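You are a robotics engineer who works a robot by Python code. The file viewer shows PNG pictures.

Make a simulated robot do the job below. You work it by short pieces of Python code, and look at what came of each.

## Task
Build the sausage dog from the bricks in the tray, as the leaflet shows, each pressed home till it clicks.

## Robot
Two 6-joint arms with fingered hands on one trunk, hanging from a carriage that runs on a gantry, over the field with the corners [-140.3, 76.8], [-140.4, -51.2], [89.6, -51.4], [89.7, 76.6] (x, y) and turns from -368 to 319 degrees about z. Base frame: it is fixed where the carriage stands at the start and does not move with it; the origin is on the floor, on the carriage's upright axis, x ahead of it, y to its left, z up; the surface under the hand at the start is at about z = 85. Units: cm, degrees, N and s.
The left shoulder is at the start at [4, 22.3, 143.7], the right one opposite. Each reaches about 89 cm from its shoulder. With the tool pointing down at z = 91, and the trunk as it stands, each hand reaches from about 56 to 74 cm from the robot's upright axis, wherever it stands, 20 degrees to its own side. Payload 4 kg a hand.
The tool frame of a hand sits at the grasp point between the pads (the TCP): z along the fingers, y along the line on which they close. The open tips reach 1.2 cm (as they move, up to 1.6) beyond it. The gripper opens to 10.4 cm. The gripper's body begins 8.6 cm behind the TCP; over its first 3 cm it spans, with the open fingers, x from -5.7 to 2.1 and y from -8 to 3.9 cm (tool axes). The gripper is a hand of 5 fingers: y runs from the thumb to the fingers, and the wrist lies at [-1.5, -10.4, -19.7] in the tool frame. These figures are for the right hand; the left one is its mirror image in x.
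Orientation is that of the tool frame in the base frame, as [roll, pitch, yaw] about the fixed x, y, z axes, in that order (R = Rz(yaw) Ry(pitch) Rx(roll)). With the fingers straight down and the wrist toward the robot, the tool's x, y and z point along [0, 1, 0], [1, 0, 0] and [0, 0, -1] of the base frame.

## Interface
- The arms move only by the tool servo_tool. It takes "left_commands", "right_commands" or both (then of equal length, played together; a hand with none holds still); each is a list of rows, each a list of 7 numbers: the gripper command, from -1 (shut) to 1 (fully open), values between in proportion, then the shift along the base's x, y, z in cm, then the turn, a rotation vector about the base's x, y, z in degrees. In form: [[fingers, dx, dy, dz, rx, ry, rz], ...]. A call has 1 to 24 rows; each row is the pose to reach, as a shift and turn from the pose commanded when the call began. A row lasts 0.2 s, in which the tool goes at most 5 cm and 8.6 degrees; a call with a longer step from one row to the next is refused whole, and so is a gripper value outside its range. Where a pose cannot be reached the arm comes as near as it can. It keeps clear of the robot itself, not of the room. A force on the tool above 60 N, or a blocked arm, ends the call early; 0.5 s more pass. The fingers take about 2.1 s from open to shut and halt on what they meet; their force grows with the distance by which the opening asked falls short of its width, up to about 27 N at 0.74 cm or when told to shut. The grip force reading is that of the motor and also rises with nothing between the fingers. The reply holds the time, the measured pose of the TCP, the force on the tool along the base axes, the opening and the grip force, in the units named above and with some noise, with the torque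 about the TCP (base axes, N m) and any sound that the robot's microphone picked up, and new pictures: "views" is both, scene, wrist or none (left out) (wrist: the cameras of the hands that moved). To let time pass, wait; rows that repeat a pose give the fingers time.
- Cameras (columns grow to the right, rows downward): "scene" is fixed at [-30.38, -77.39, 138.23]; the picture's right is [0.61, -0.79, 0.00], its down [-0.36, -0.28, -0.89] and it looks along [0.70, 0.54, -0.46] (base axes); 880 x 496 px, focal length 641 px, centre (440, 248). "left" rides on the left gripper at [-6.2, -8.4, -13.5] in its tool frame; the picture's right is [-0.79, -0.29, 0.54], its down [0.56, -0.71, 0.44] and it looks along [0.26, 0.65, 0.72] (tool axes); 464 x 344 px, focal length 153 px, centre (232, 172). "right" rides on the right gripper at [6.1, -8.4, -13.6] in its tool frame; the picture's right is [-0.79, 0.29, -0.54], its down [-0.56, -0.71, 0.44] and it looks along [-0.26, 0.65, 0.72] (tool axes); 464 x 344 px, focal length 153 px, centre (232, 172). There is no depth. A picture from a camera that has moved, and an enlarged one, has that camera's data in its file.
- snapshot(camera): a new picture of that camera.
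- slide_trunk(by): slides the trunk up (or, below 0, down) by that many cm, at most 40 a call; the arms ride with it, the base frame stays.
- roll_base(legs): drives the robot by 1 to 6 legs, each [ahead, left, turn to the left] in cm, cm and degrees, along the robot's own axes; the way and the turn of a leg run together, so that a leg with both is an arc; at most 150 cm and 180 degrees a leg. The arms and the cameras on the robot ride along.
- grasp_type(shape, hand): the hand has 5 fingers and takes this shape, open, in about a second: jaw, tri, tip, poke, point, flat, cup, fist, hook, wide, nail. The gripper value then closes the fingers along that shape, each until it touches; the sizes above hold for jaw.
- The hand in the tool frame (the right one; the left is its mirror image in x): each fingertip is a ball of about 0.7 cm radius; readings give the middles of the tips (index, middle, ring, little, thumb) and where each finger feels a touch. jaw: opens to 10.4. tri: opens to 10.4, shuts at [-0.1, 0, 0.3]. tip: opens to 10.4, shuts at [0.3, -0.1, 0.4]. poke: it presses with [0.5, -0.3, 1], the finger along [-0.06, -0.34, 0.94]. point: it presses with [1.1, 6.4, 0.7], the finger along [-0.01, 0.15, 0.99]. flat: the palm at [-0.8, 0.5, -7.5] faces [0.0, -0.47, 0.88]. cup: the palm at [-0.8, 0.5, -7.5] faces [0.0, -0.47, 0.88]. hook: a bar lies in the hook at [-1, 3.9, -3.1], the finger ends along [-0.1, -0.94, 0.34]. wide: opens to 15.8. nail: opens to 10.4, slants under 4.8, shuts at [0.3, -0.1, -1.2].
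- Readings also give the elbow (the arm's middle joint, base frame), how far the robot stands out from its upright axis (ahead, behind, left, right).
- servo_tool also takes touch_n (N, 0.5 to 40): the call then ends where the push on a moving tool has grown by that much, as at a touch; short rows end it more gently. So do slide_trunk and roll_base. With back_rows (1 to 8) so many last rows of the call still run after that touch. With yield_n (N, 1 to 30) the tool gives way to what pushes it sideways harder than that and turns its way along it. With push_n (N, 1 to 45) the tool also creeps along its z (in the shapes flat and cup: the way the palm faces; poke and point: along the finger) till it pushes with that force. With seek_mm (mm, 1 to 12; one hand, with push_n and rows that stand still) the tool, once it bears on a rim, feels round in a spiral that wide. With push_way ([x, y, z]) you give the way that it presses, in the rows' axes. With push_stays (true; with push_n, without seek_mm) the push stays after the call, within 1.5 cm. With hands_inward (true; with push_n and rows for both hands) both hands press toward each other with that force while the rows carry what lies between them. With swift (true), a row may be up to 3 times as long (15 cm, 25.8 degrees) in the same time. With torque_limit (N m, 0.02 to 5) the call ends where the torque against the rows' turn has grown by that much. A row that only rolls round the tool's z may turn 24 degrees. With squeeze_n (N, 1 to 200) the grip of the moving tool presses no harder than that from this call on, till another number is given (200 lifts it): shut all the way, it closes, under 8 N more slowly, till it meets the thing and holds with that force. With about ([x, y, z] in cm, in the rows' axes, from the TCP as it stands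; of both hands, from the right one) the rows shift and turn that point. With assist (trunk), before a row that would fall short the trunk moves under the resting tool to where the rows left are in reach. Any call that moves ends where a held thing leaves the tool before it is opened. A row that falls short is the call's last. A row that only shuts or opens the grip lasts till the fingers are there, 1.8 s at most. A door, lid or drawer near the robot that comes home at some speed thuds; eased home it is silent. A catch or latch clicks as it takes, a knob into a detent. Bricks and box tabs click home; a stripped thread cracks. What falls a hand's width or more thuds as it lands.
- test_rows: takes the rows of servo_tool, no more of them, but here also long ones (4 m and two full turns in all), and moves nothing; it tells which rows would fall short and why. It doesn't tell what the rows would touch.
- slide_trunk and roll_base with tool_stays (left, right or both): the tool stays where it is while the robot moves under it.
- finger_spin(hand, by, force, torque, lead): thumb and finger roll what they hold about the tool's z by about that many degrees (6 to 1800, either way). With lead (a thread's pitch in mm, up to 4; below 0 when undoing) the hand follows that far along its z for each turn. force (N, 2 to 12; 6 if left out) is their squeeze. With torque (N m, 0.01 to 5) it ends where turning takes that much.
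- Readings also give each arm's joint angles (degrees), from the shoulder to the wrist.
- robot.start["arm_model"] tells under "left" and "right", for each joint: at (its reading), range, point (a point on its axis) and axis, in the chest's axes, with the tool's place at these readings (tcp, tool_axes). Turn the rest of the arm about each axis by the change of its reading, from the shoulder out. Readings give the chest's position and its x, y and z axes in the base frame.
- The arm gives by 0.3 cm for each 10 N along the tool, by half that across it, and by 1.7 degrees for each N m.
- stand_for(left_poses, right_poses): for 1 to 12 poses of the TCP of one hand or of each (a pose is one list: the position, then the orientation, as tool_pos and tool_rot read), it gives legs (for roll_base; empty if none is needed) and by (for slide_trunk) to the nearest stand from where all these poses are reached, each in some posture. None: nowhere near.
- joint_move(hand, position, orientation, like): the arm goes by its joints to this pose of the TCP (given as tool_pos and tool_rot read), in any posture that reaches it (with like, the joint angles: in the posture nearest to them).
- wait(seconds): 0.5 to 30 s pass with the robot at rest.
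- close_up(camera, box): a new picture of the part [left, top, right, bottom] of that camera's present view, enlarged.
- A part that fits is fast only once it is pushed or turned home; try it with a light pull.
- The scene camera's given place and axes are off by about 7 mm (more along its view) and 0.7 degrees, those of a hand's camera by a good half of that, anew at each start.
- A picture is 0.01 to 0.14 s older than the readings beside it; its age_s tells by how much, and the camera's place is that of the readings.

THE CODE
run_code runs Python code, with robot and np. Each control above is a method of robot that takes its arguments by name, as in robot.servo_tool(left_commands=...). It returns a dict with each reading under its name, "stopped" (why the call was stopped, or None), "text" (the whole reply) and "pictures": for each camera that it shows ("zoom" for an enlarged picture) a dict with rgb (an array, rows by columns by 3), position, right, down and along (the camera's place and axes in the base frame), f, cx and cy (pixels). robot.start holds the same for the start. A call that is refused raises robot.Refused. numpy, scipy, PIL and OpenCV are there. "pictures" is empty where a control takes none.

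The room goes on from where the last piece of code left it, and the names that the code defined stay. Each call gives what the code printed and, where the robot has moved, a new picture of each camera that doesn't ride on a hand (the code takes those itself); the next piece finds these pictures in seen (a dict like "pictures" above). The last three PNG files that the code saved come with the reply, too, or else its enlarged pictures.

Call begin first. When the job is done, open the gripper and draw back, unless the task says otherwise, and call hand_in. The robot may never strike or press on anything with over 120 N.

Request:
begin()

```text
The code runs in /workdir/runs/start0.
t: 0.0
left_tool_pos: [59.21, 42.43, 109.92]
left_tool_rot: [-180.0, 0.0, 90.0]
left_ft_force: [1.0, -0.2, -0.3]
left_ft_torque: [0.0, -0.02, 0.0]
left_gripper_width: 10.37
left_grip_force: 0.0
left_shape: jaw
left_fingertips: [[-1.04, 5.78, 0.25], [1.03, 5.88, 0.42], [3.07, 5.92, -0.02], [5.48, 5.5, -1.84], [-0.05, -5.83, 0.23]]
left_joint angles: [25.9, 25.6, 0.0, 93.2, 25.3, -81.7, 1.4]
left_elbow: [20.32, 37.13, 117.26]
right_tool_pos: [38.36, -36.58, 110.08]
right_tool_rot: [-179.9, 0.0, 90.1]
right_ft_force: [-0.3, 0.3, 0.2]
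right_ft_torque: [0.01, -0.01, 0.01]
right_gripper_width: 10.37
right_grip_force: 0.0
right_shape: jaw
right_fingertips: [[1.13, 5.85, 0.33], [-0.95, 5.91, 0.39], [-3.11, 5.92, -0.03], [-5.58, 5.55, -1.73], [-0.06, -5.87, 0.17]]
right_joint angles: [-26.6, 63.0, 0.0, 139.0, 26.2, -64.1, 48.2]
right_elbow: [-0.25, -52.9, 128.45]
trunk travel left (down, up): [-69.0, 11.0]
robot x, y, heading: [-0.39, 0.02, -0.1]
stands out: [66.8, 9.4, 48.7, 61.1]
chest position: [0.0, -0.05, 143.77]
chest axes: [[1.0, 0.0, 0.0], [0.0, 1.0, 0.0], [0.0, 0.0, 1.0]]
at 0 s; pictures: scene
```

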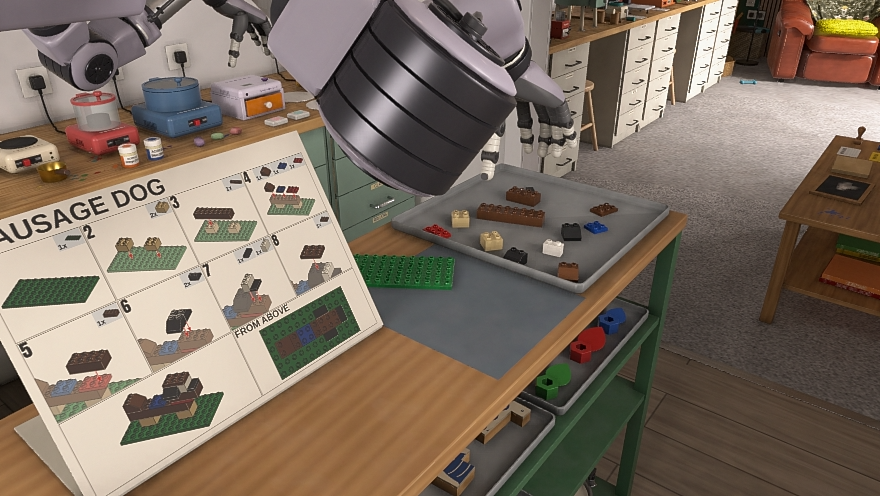

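```python
from PIL import Image
import json
print(robot.start.keys())
print(robot.start['arm_model'])
def save(p,name):
    Image.fromarray(np.asarray(p['rgb']).astype(np.uint8)).save(name)
r=robot.close_up(camera='scene',box=[0,130,390,496]); save(r['pictures']['zoom'],'a.png'); print(r['text'])
r=robot.close_up(camera='scene',box=[350,150,690,340]); save(r['pictures']['zoom'],'b.png')
print({k:v for k,v in r['pictures']['zoom'].items() if k!='rgb'}, r['pictures']['zoom']['rgb'].shape)
```

```text
dict_keys(['stopped', 'text', 't', 'left_tool_pos', 'left_tool_rot', 'left_ft_force', 'left_ft_torque', 'left_gripper_width', 'left_grip_force', 'left_shape', 'left_fingertips', 'left_joint angles', 'left_elbow', 'right_tool_pos', 'right_tool_rot', 'right_ft_force', 'right_ft_torque', 'right_gripper_width', 'right_grip_force', 'right_shape', 'right_fingertips', 'right_joint angles', 'right_elbow', 'trunk travel left (down, up)', 'robot x, y, heading', 'stands out', 'chest position', 'chest axes', 'pictures', 'arm_model'])
{'left': {'at': [25.86, 25.55, 0.0, 93.15, 25.32, -81.71, 1.37], 'range': [[-66.0, 170.0], [-23.0, 147.0], [0.0, 0.0], [2.0, 144.0], [-164.0, 164.0], [-115.0, 115.0], [-172.0, 172.0]], 'point': [[4.0, 15.24, 0.0], [4.0, 22.3, 0.0], [8.06, 26.75, -8.38], [20.27, 37.14, -26.61], [30.27, 38.21, -24.25], [48.81, 43.97, -14.07], [52.12, 43.97, -18.46]], 'axis': [[0.0, -1.0, 0.0], [0.8998, 0.0, 0.4363], [0.0, 0.0, 0.0], [0.1882, -0.9022, -0.3881], [-0.8768, 0.0237, -0.4802], [-0.0191, -0.9997, -0.0145], [-0.6019, -0.0001, 0.7986]], 'slides': [False, False, False, False, False, False, False], 'tcp': [59.26, 42.47, -33.8], 'tool_axes': [[0.0, 1.0, 0.0001], [1.0, 0.0, 0.0001], [0.0001, 0.0001, -1.0]]}, 'right': {'at': [-26.61, 62.98, 0.0, 138.95, 26.18, -64.12, 48.22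], 'range': [[-66.0, 170.0], [-23.0, 147.0], [0.0, 0.0], [2.0, 144.0], [-164.0, 164.0], [-115.0, 115.0], [-172.0, 172.0]], 'point': [[4.0, -15.23, 0.0], [4.0, -22.3, 0.0], [1.9, -31.5, -4.19], [-0.3, -52.95, -15.33], [8.66, -48.09, -17.04], [27.95, -38.14, -13.99], [31.25, -38.13, -18.38]], 'axis': [[0.0, -1.0, 0.0], [-0.894, 0.0, 0.448], [0.0, 0.0, 0.0], [0.3991, -0.4543, 0.7964], [0.7406, 0.6718, 0.0121], [0.5967, -0.6659, 0.4479], [0.6012, 0.0013, -0.7991]], 'slides': [False, False, False, False, False, False, False], 'tcp': [38.38, -36.62, -33.72], 'tool_axes': [[-0.0012, 1.0, 0.0007], [1.0, 0.0012, -0.0007], [-0.0007, 0.0007, -1.0]]}}
1.36 times; it has an f, cx and cy of its own
{'position': array([-30.38, -77.39, 138.23]), 'right': array([ 0.6107, -0.7919,  0.    ]), 'down': array([-0.3644, -0.281 , -0.8878]), 'along': array([ 0.703 ,  0.5422, -0.4601]), 'f': 1658.4, 'cx': 232.9, 'cy': 255.8, 'age_s': 0.025} (496, 880, 3)
at 0 s; pictures: a.png, b.png
```

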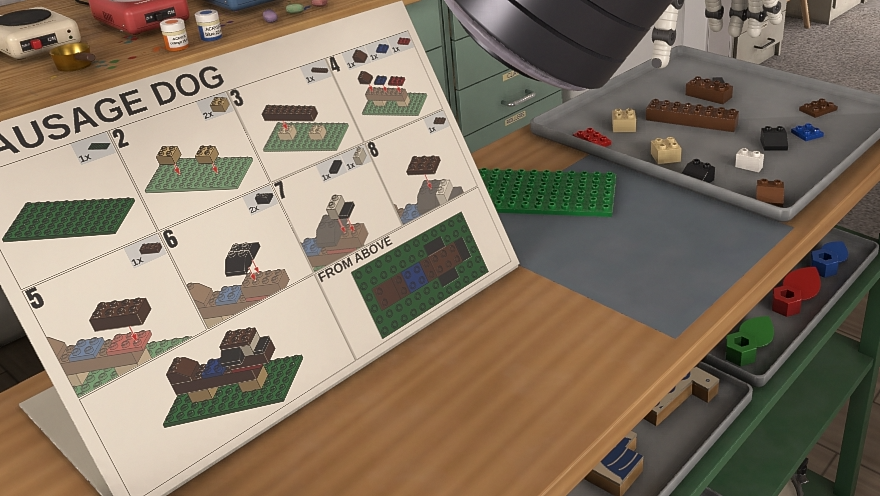

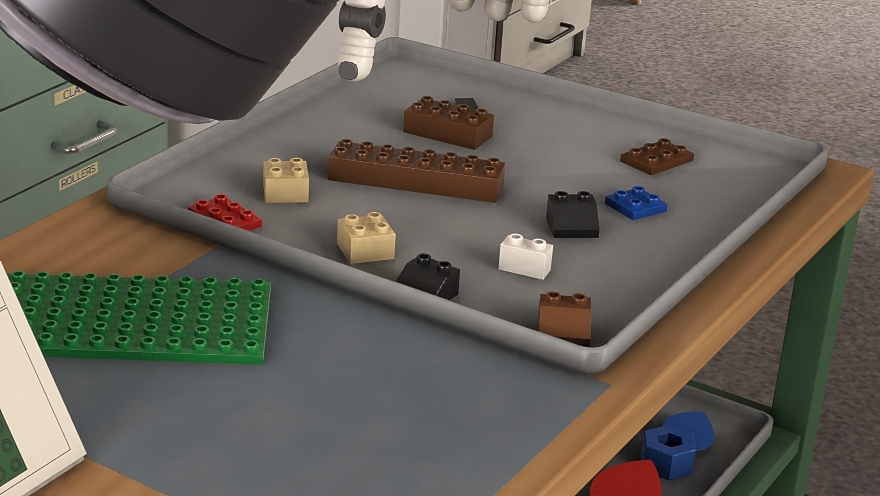

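```python
def zoom(box,name,cam='scene'):
    r=robot.close_up(camera=cam,box=box); save(r['pictures']['zoom'],name); return r['pictures']['zoom']
zoom([80,190,220,290],'a.png')
zoom([170,160,330,250],'b.png')
zoom([245,145,335,225],'c.png')
```

```text
at 0 s; pictures: a.png, b.png, c.png
```

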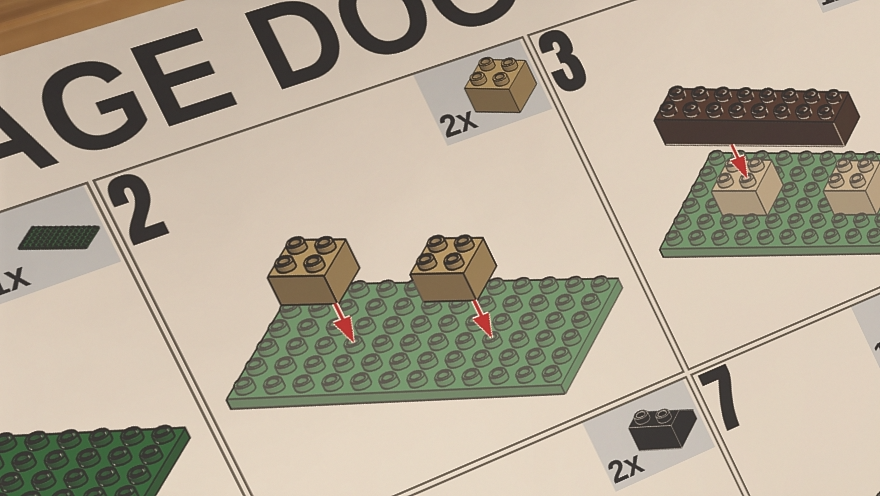

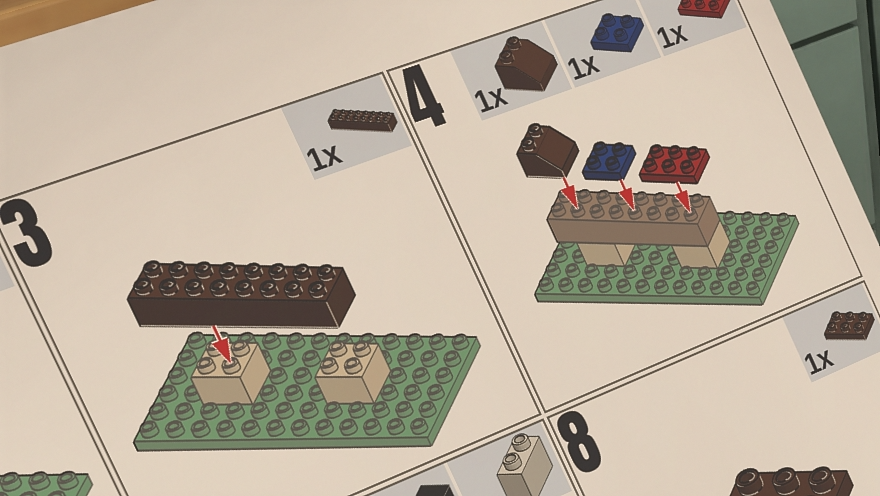

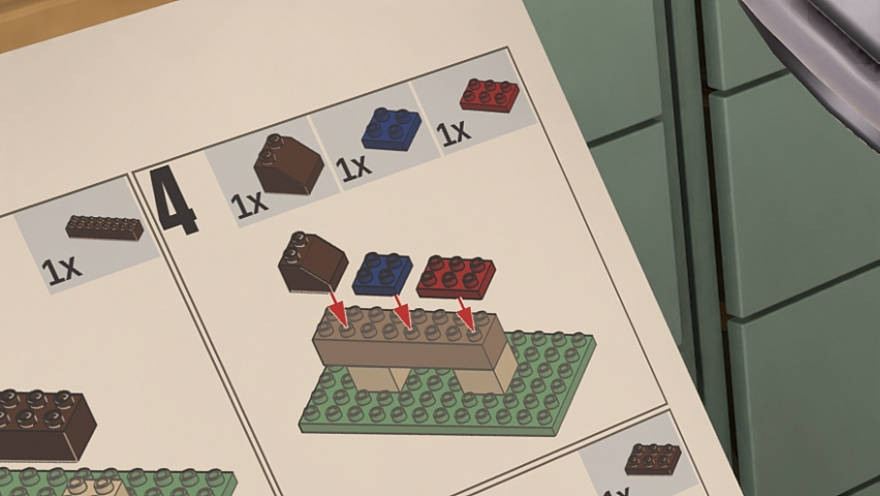

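```python
zoom([10,300,160,425],'a.png')
zoom([110,265,240,375],'b.png')
zoom([200,235,300,335],'c.png')
```

```text
at 0 s; pictures: a.png, b.png, c.png
```

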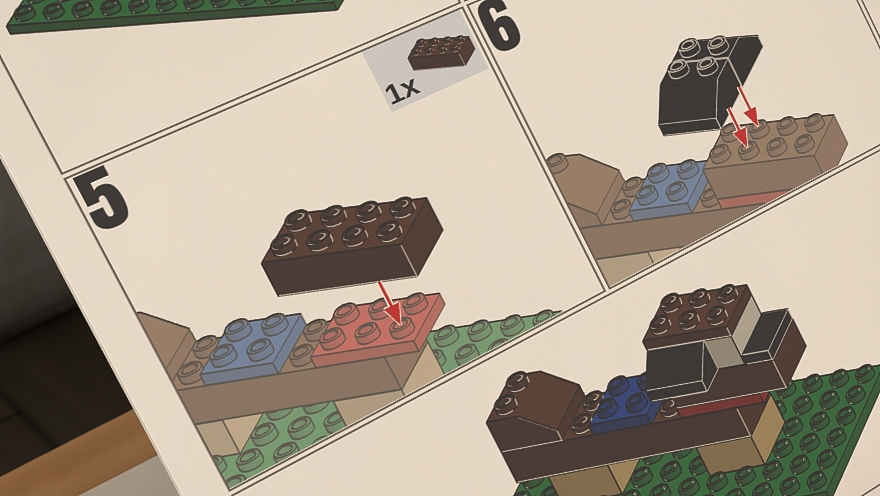

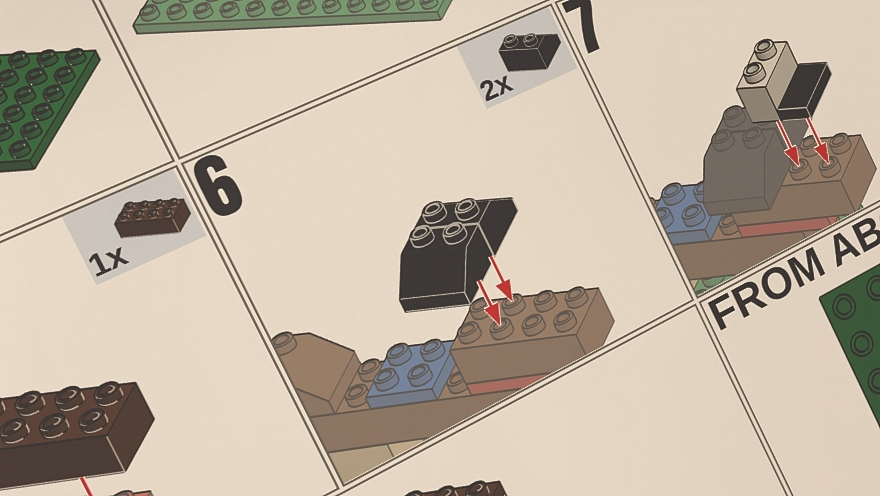

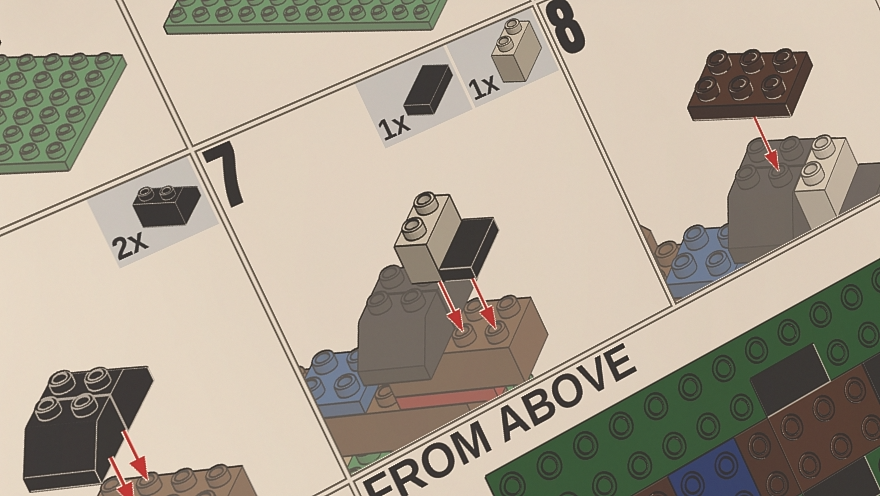

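```python
zoom([270,210,360,300],'a.png')
zoom([235,275,385,385],'b.png')
zoom([100,355,240,455],'c.png')
```

```text
at 0 s; pictures: a.png, b.png, c.png
```

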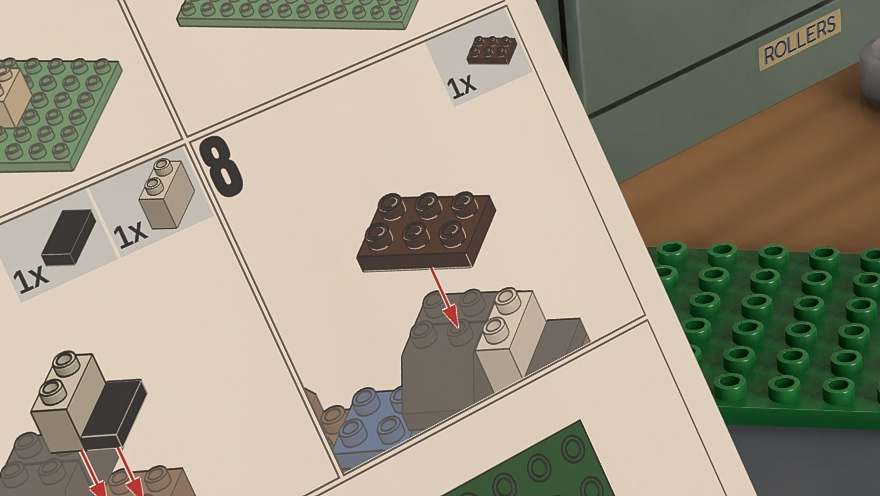

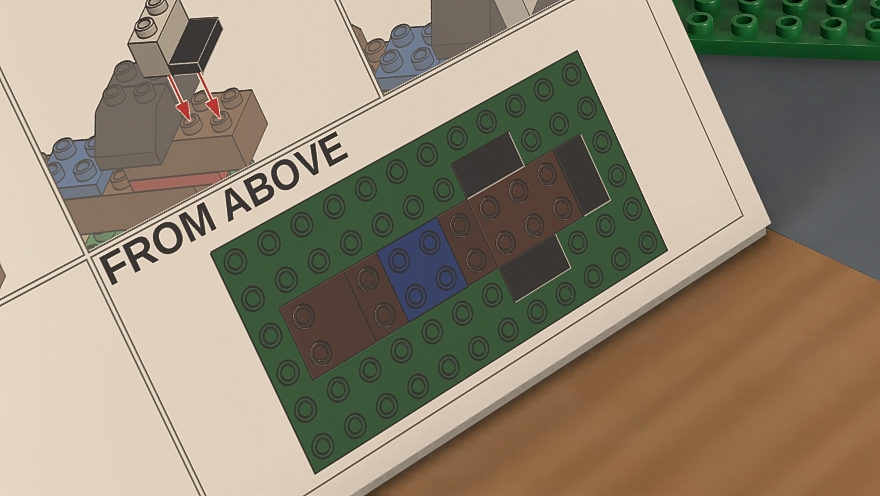

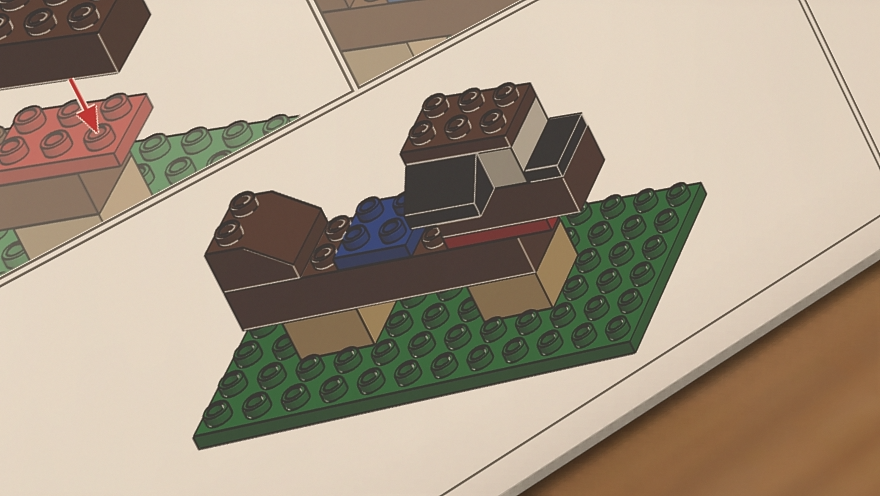

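```python
import cv2
def mosaic(box,S=6,cam='scene'):
    x0,y0,x1,y1=box
    W=int((x1-x0)*S);H=int((y1-y0)*S)
    out=np.zeros((H,W,3),np.uint8)
    f0=641.;c0=(440,248)
    tw,th=140,78
    for ty in np.arange(y0,y1,th-4):
        for tx in np.arange(x0,x1,tw-4):
            bx=[int(min(tx,880-tw)),int(min(ty,496-th))];bx+= [bx[0]+tw,bx[1]+th]
            p=robot.close_up(camera=cam,box=bx)['pictures']['zoom']
            s=p['f']/f0
            # zoom px = s*(u-c0)+cx
            A=np.array([[S/s,0,S*(c0[0]-p['cx']/s-x0)],[0,S/s,S*(c0[1]-p['cy']/s-y0)]])
            w=cv2.warpAffine(p['rgb'],A,(W,H));m=cv2.warpAffine(np.ones(p['rgb'].shape[:2],np.uint8)*255,A,(W,H))
            m=cv2.erode(m,np.ones((5,5)))>250
            out[m]=w[m]
    return out
M=mosaic([0,130,390,496])
print(M.shape)
Image.fromarray(M).save('leaf_raw.jpg')
pz=robot.close_up(camera='scene',box=[235,275,385,385])['pictures']['zoom']
s=pz['f']/641
pts=np.array([[211,252],[578,51],[667,250],[315,474]],float)
uv=(pts-[pz['cx'],pz['cy']])/s+[440,248]
src=((uv-[0,130])*6).astype(np.float32)
P=50
dst=np.array([[0,0],[12*P,0],[12*P,6*P],[0,6*P]],np.float32)+[1300,1150]
Hm=cv2.getPerspectiveTransform(src,dst.astype(np.float32))
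R_=cv2.warpPerspective(M,Hm,(2200,1600),flags=cv2.INTER_CUBIC)
Image.fromarray(R_).save('a.png')
```

```text
(2196, 2340, 3)
at 0 s; pictures: none, as the robot has not moved
```

View /workdir/runs/start0/a.png

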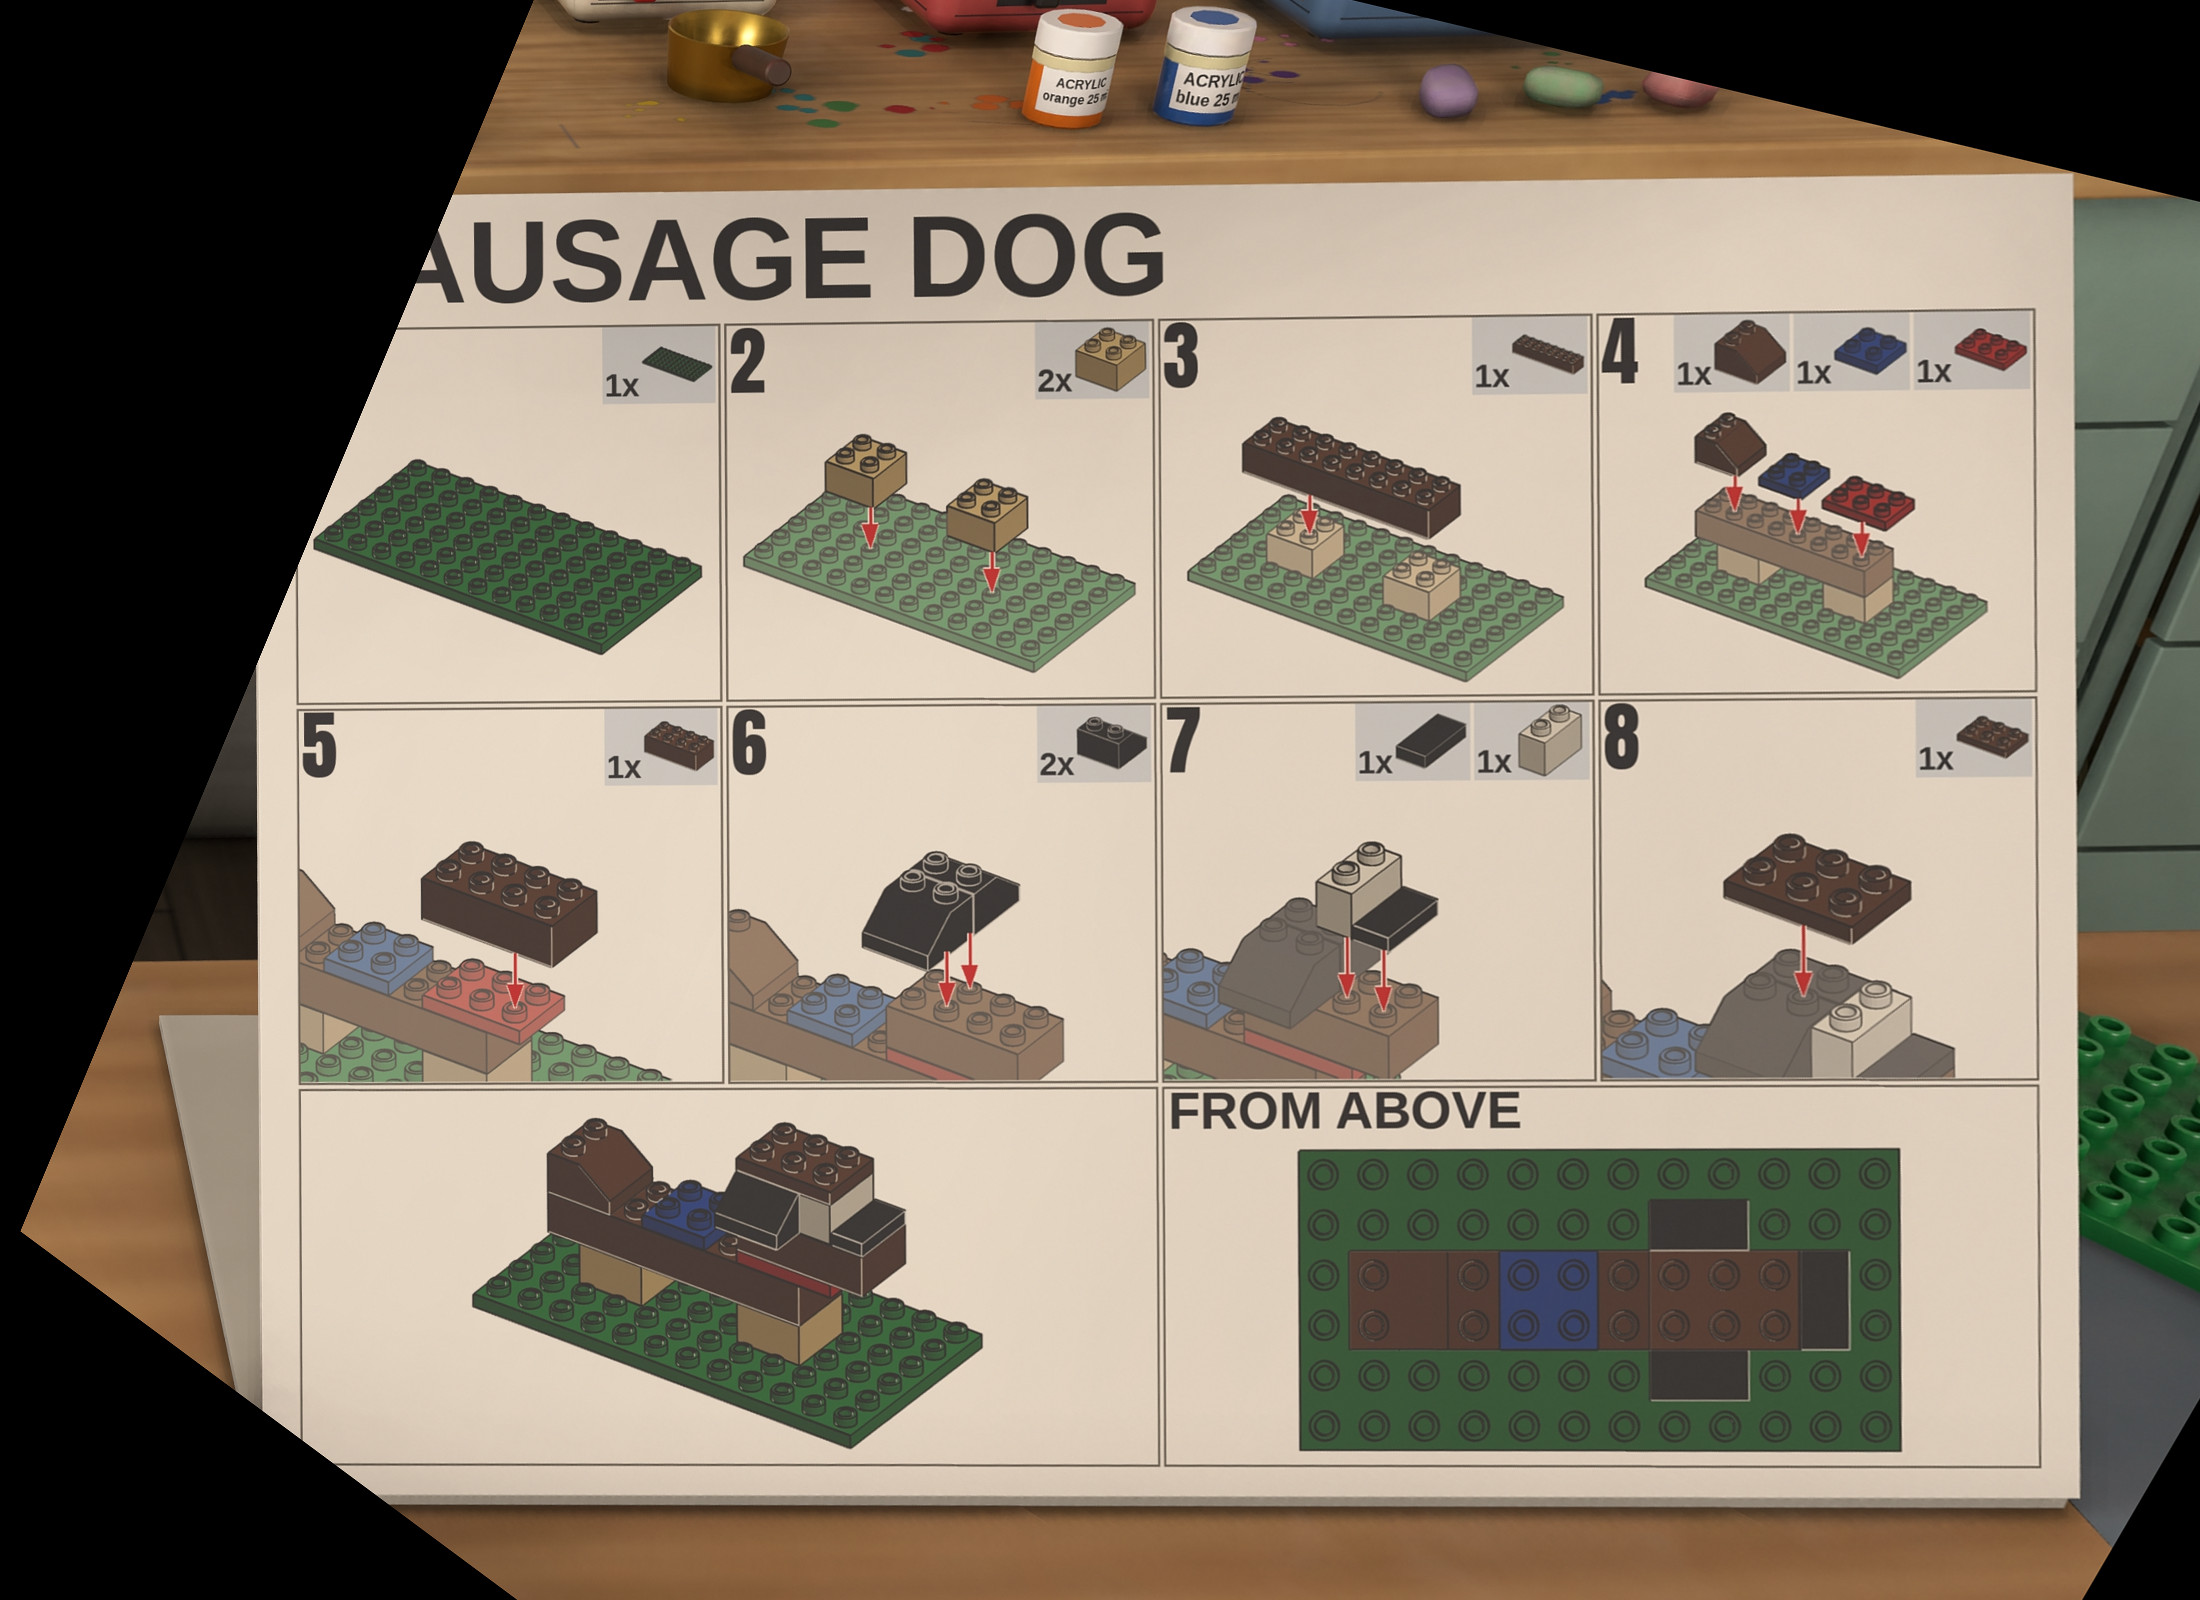

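```python
H2=np.diag([2,2,1.])@Hm
R2=cv2.warpPerspective(M,H2,(4400,3200),flags=cv2.INTER_CUBIC)
Image.fromarray(R2[780:1400,1450:3200]).save('s23.png')
Image.fromarray(R2[2180:2950,850:2050]).save('sfin.png')
Image.fromarray(np.hstack([R2[780:1400,3200:4080],R2[1560:2180,590:1450]])).save('s45.png')
```

```text
at 0 s; pictures: s23.png, sfin.png, s45.png
```

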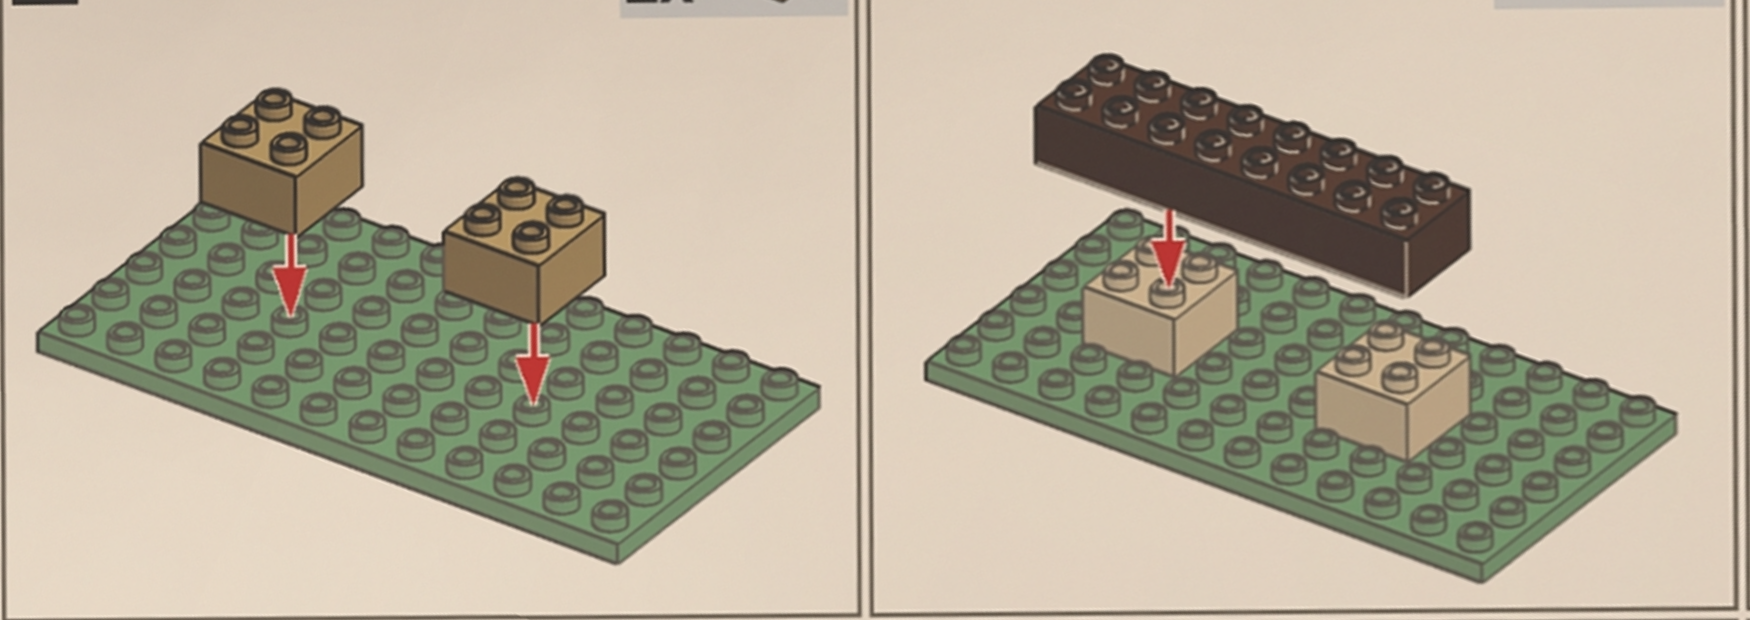

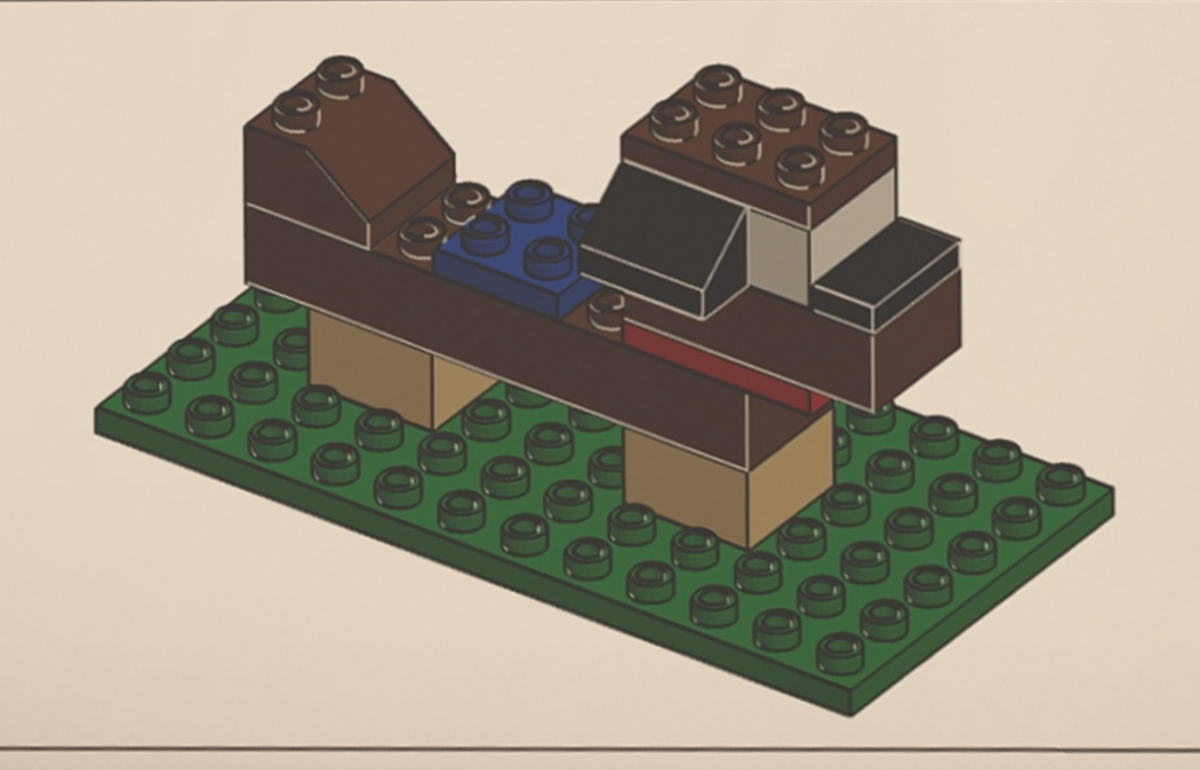

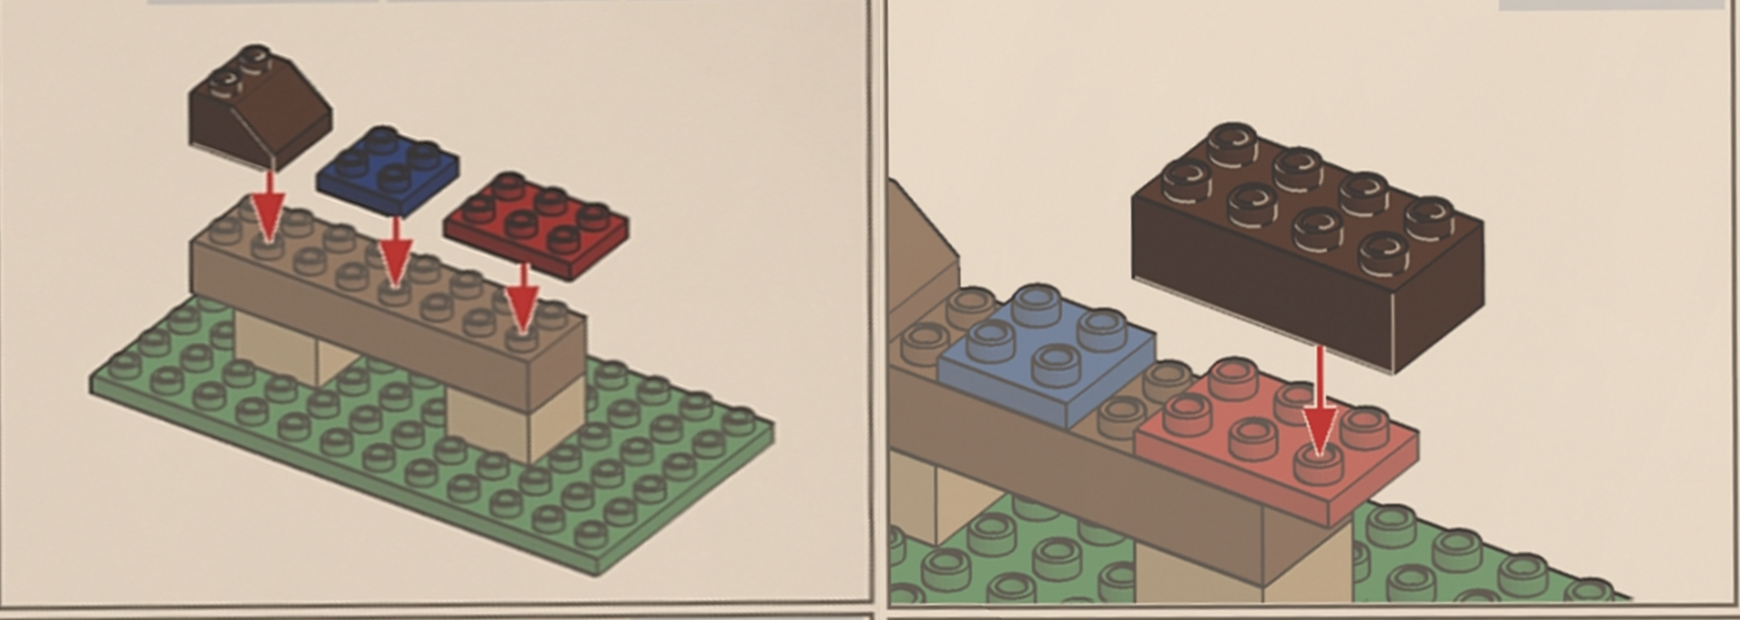

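View /workdir/runs/start0/s23.png

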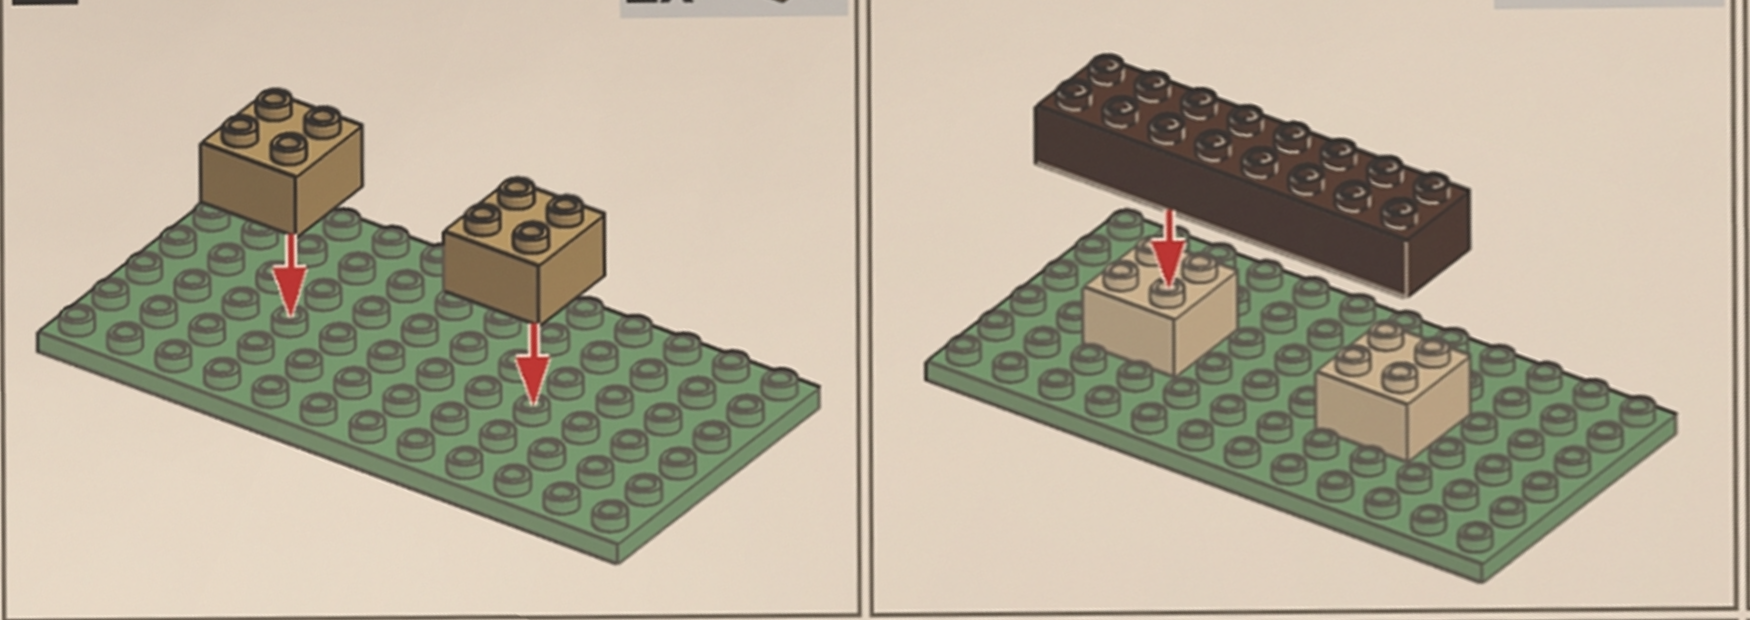

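View /workdir/runs/start0/s45.png

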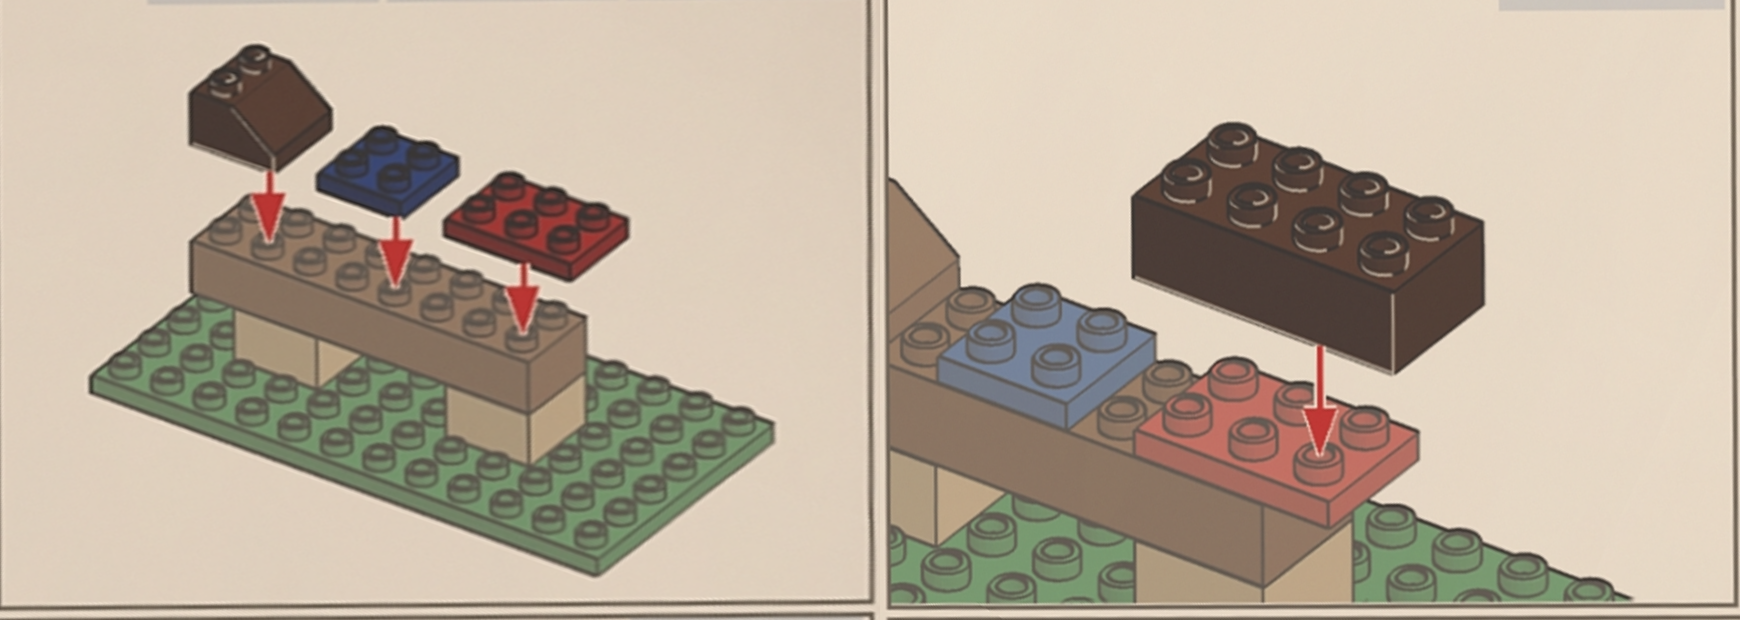

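```python
def ray(p,u,v):
    d=p['along']+p['right']*(u-p['cx'])/p['f']+p['down']*(v-p['cy'])/p['f']
    return d/np.linalg.norm(d)
def hit(p,u,v,z):
    d=ray(p,u,v);t=(z-p['position'][2])/d[2]
    return p['position']+t*d
def proj(p,X):
    X=np.asarray(X,float);d=X-p['position']
    a=d@p['along']
    return np.stack([p['cx']+p['f']*(d@p['right'])/a,p['cy']+p['f']*(d@p['down'])/a],-1)
sc=robot.start['pictures']['scene']
for n,(u,v,z) in dict(plateFR=(453,289,85),plateBR=(454,258,85.6),tray1=(584,289,87),tray2=(668,208,87),tray3=(499,166,87),tray4=(392,222,87),leafBR=(382,327,85),leafBL=(131,496,85),matc=(499,377,85),mat2=(585,298,85),tab=(686,215,85),body=(511,211,87),tan1=(460,214,87),tan2=(491,236,87),red=(438,231,86),br24=(523,192,87),brpl=(603,208,86),blue=(596,227,86),white=(553,243,87),slopeB=(568,266,87)).items():
    print(n,hit(sc,u,v,z).round(1))
for c in ['left','right']:
    p=robot.snapshot(camera=c)['pictures'][c]; Image.fromarray(p['rgb']).resize((928,688),Image.LANCZOS).save(c+'.png')
zoom([335,235,475,310],'a.png');
```

```text
plateFR [ 40.9 -25.1  85. ]
plateBR [ 48.5 -19.6  85.6]
tray1 [ 50.6 -43.1  87. ]
tray2 [ 89.  -42.2  87. ]
tray3 [88.8 -2.7 87. ]
tray4 [50.8 -3.3 87. ]
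leafBR [ 26.  -23.3  85. ]
leafBL [-12.7 -23.4  85. ]
matc [ 26.8 -43.   85. ]
mat2 [ 51.3 -43.1  85. ]
tab [ 92.5 -44.9  85. ]
body [ 68.8 -18.4  87. ]
tan1 [ 61.6 -11.3  87. ]
tan2 [ 57.2 -21.4  87. ]
red [ 54.7 -11.3  86. ]
br24 [ 78.6 -15.2  87. ]
brpl [ 83.3 -31.1  86. ]
blue [ 74.3 -33.9  86. ]
white [ 61.6 -31.6  87. ]
slopeB [ 55.7 -37.7  87. ]
at 0 s; pictures: left.png, right.png, a.png
```

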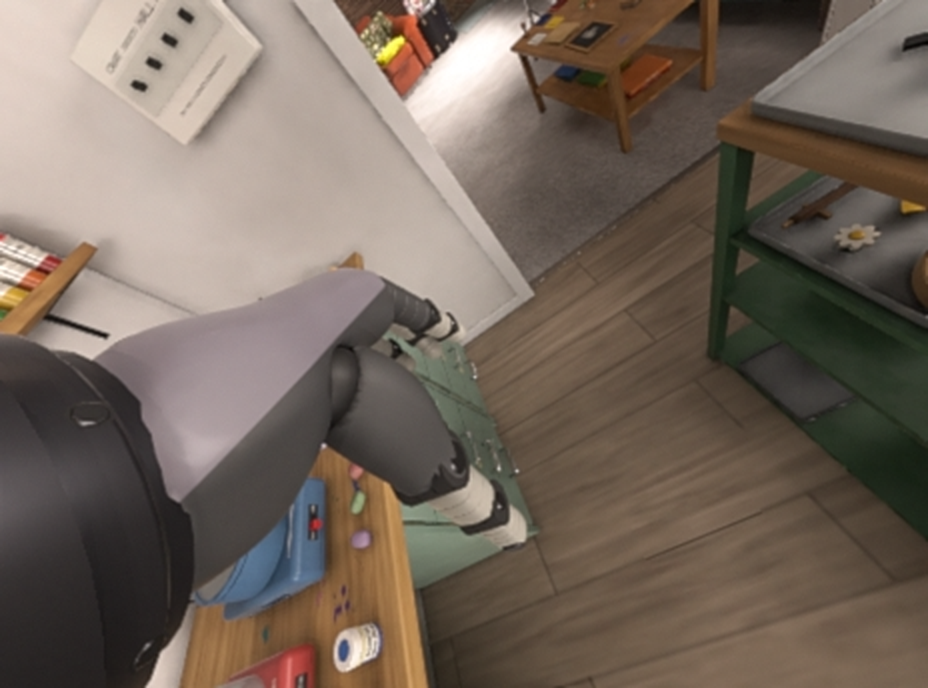

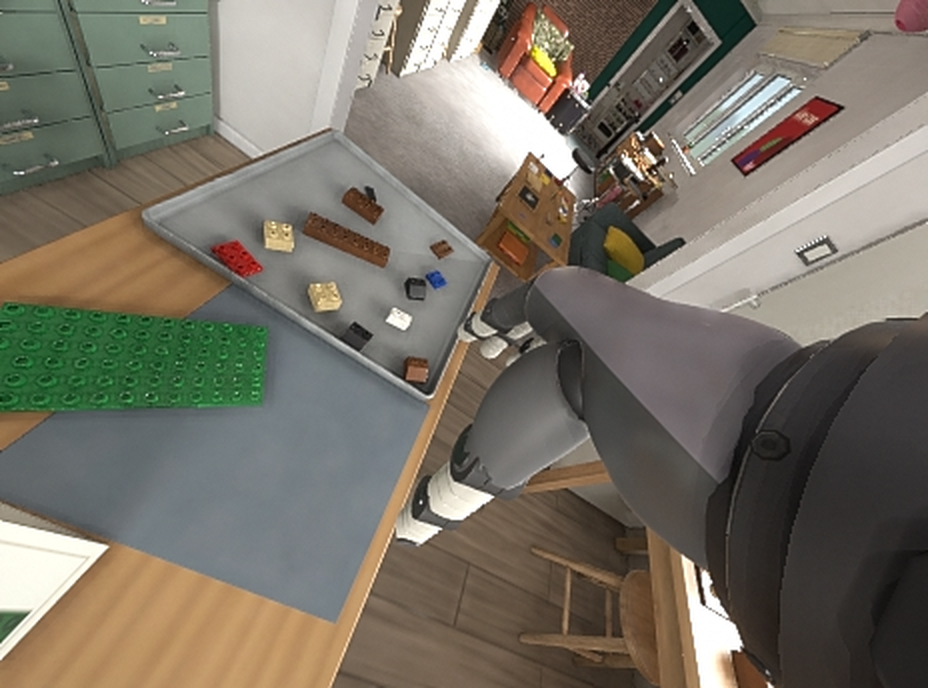

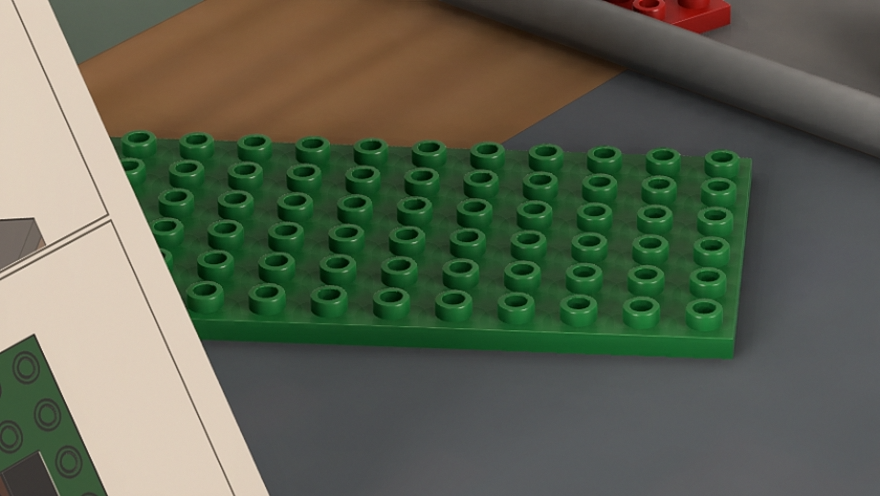

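```python
import time, os
print(os.cpu_count())
d=ray(sc,297,131); t=(26-sc['position'][0])/d[0]; print('leaf top right',sc['position']+t*d)
d=ray(sc,13,428); print('leaf back foot',hit(sc,13,428,85))
for i in range(4):
    r=robot.wait(seconds=0.5); print(r['right_tool_pos'],r['right_tool_rot'],r['robot x, y, heading'],r['chest position'],r['right_joint angles'],r['right_fingertips'][0])
print(r['text'])
p=robot.snapshot(camera='right'); print(p['text']); print({k:v for k,v in p['pictures']['right'].items() if k!='rgb'})
p=robot.close_up(camera='right',box=[100,100,177,157]); print(p['text'],p['pictures']['zoom']['rgb'].shape); print({k:v for k,v in p['pictures']['zoom'].items() if k!='rgb'})
save(p['pictures']['zoom'],'a.png')
```

```text
2
leaf top right [ 26.          -8.81478227 111.69811793]
leaf back foot [-15.84752505  -3.04215483  85.        ]
[38.36, -36.58, 110.08] [-179.9, 0.0, 90.1] [-0.39, 0.02, -0.1] [0.0, -0.05, 143.77] [-26.6, 63.0, 0.0, 138.9, 26.2, -64.1, 48.2] [1.13, 5.85, 0.33]
[38.36, -36.58, 110.08] [-179.9, 0.0, 90.1] [-0.39, 0.02, -0.1] [0.0, -0.05, 143.77] [-26.6, 63.0, 0.0, 139.0, 26.2, -64.1, 48.2] [1.13, 5.85, 0.33]
[38.36, -36.58, 110.08] [-179.9, 0.0, 90.1] [-0.39, 0.02, -0.1] [0.0, -0.05, 143.77] [-26.6, 63.0, 0.0, 138.9, 26.2, -64.1, 48.2] [1.13, 5.85, 0.33]
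[38.36, -36.58, 110.08] [-179.9, 0.0, 90.1] [-0.39, 0.02, -0.1] [0.0, -0.05, 143.77] [-26.6, 63.0, 0.0, 139.0, 26.2, -64.1, 48.2] [1.13, 5.85, 0.33]
t: 2.0
left_tool_pos: [59.21, 42.43, 109.92]
left_tool_rot: [-180.0, 0.0, 90.0]
left_ft_force: [0.3, 0.6, -0.1]
left_mean force: [-0.22, -0.04, -0.25]
left_ft_torque: [-0.03, -0.02, -0.02]
left_gripper_width: 10.37
left_grip_force: 0.1
left_shape: jaw
left_fingertips: [[-1.04, 5.78, 0.25], [1.03, 5.88, 0.42], [3.07, 5.92, -0.02], [5.48, 5.5, -1.84], [-0.05, -5.83, 0.23]]
left_joint angles: [25.9, 25.6, 0.0, 93.2, 25.3, -81.7, 1.4]
left_elbow: [20.32, 37.13, 117.26]
right_tool_pos: [38.36, -36.58, 110.08]
right_tool_rot: [-179.9, 0.0, 90.1]
right_ft_force: [-0.5, -0.2, -0.1]
right_mean force: [-0.23, -0.15, -0.09]
right_ft_torque: [0.01, 0.0, -0.02]
right_gripper_width: 10.37
right_grip_force: 0.0
right_shape: jaw
right_fingertips: [[1.13, 5.85, 0.33], [-0.95, 5.91, 0.39], [-3.11, 5.92, -0.03], [-5.58, 5.55, -1.73], [-0.06, -5.87, 0.17]]
right_joint angles: [-26.6, 63.0, 0.0, 139.0, 26.2, -64.1, 48.2]
right_elbow: [-0.25, -52.9, 128.45]
trunk travel left (down, up): [-69.0, 11.0]
robot x, y, heading: [-0.39, 0.02, -0.1]
stands out: [66.8, 9.4, 48.7, 61.1]
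chest position: [0.0, -0.05, 143.77]
chest axes: [[1.0, 0.0, 0.0], [0.0, 1.0, 0.0], [0.0, 0.0, 1.0]]
taken
{'position': array([ 30.05, -30.37, 123.65]), 'right': array([ 0.2903, -0.7887,  0.5419]), 'down': array([-0.7045, -0.5595, -0.4368]), 'along': array([ 0.6476, -0.255 , -0.7181]), 'f': 153.0, 'cx': 232.0, 'cy': 172.0, 'age_s': 0.029}
6.03 times; it has an f, cx and cy of its own (344, 464, 3)
{'position': array([ 30.05, -30.37, 123.65]), 'right': array([ 0.2903, -0.7887,  0.5419]), 'down': array([-0.7045, -0.5595, -0.4368]), 'along': array([ 0.6476, -0.255 , -0.7181]), 'f': 921.9, 'cx': 795.4, 'cy': 434.1, 'age_s': 0.029}
at 2 s; pictures: scene, a.png
```

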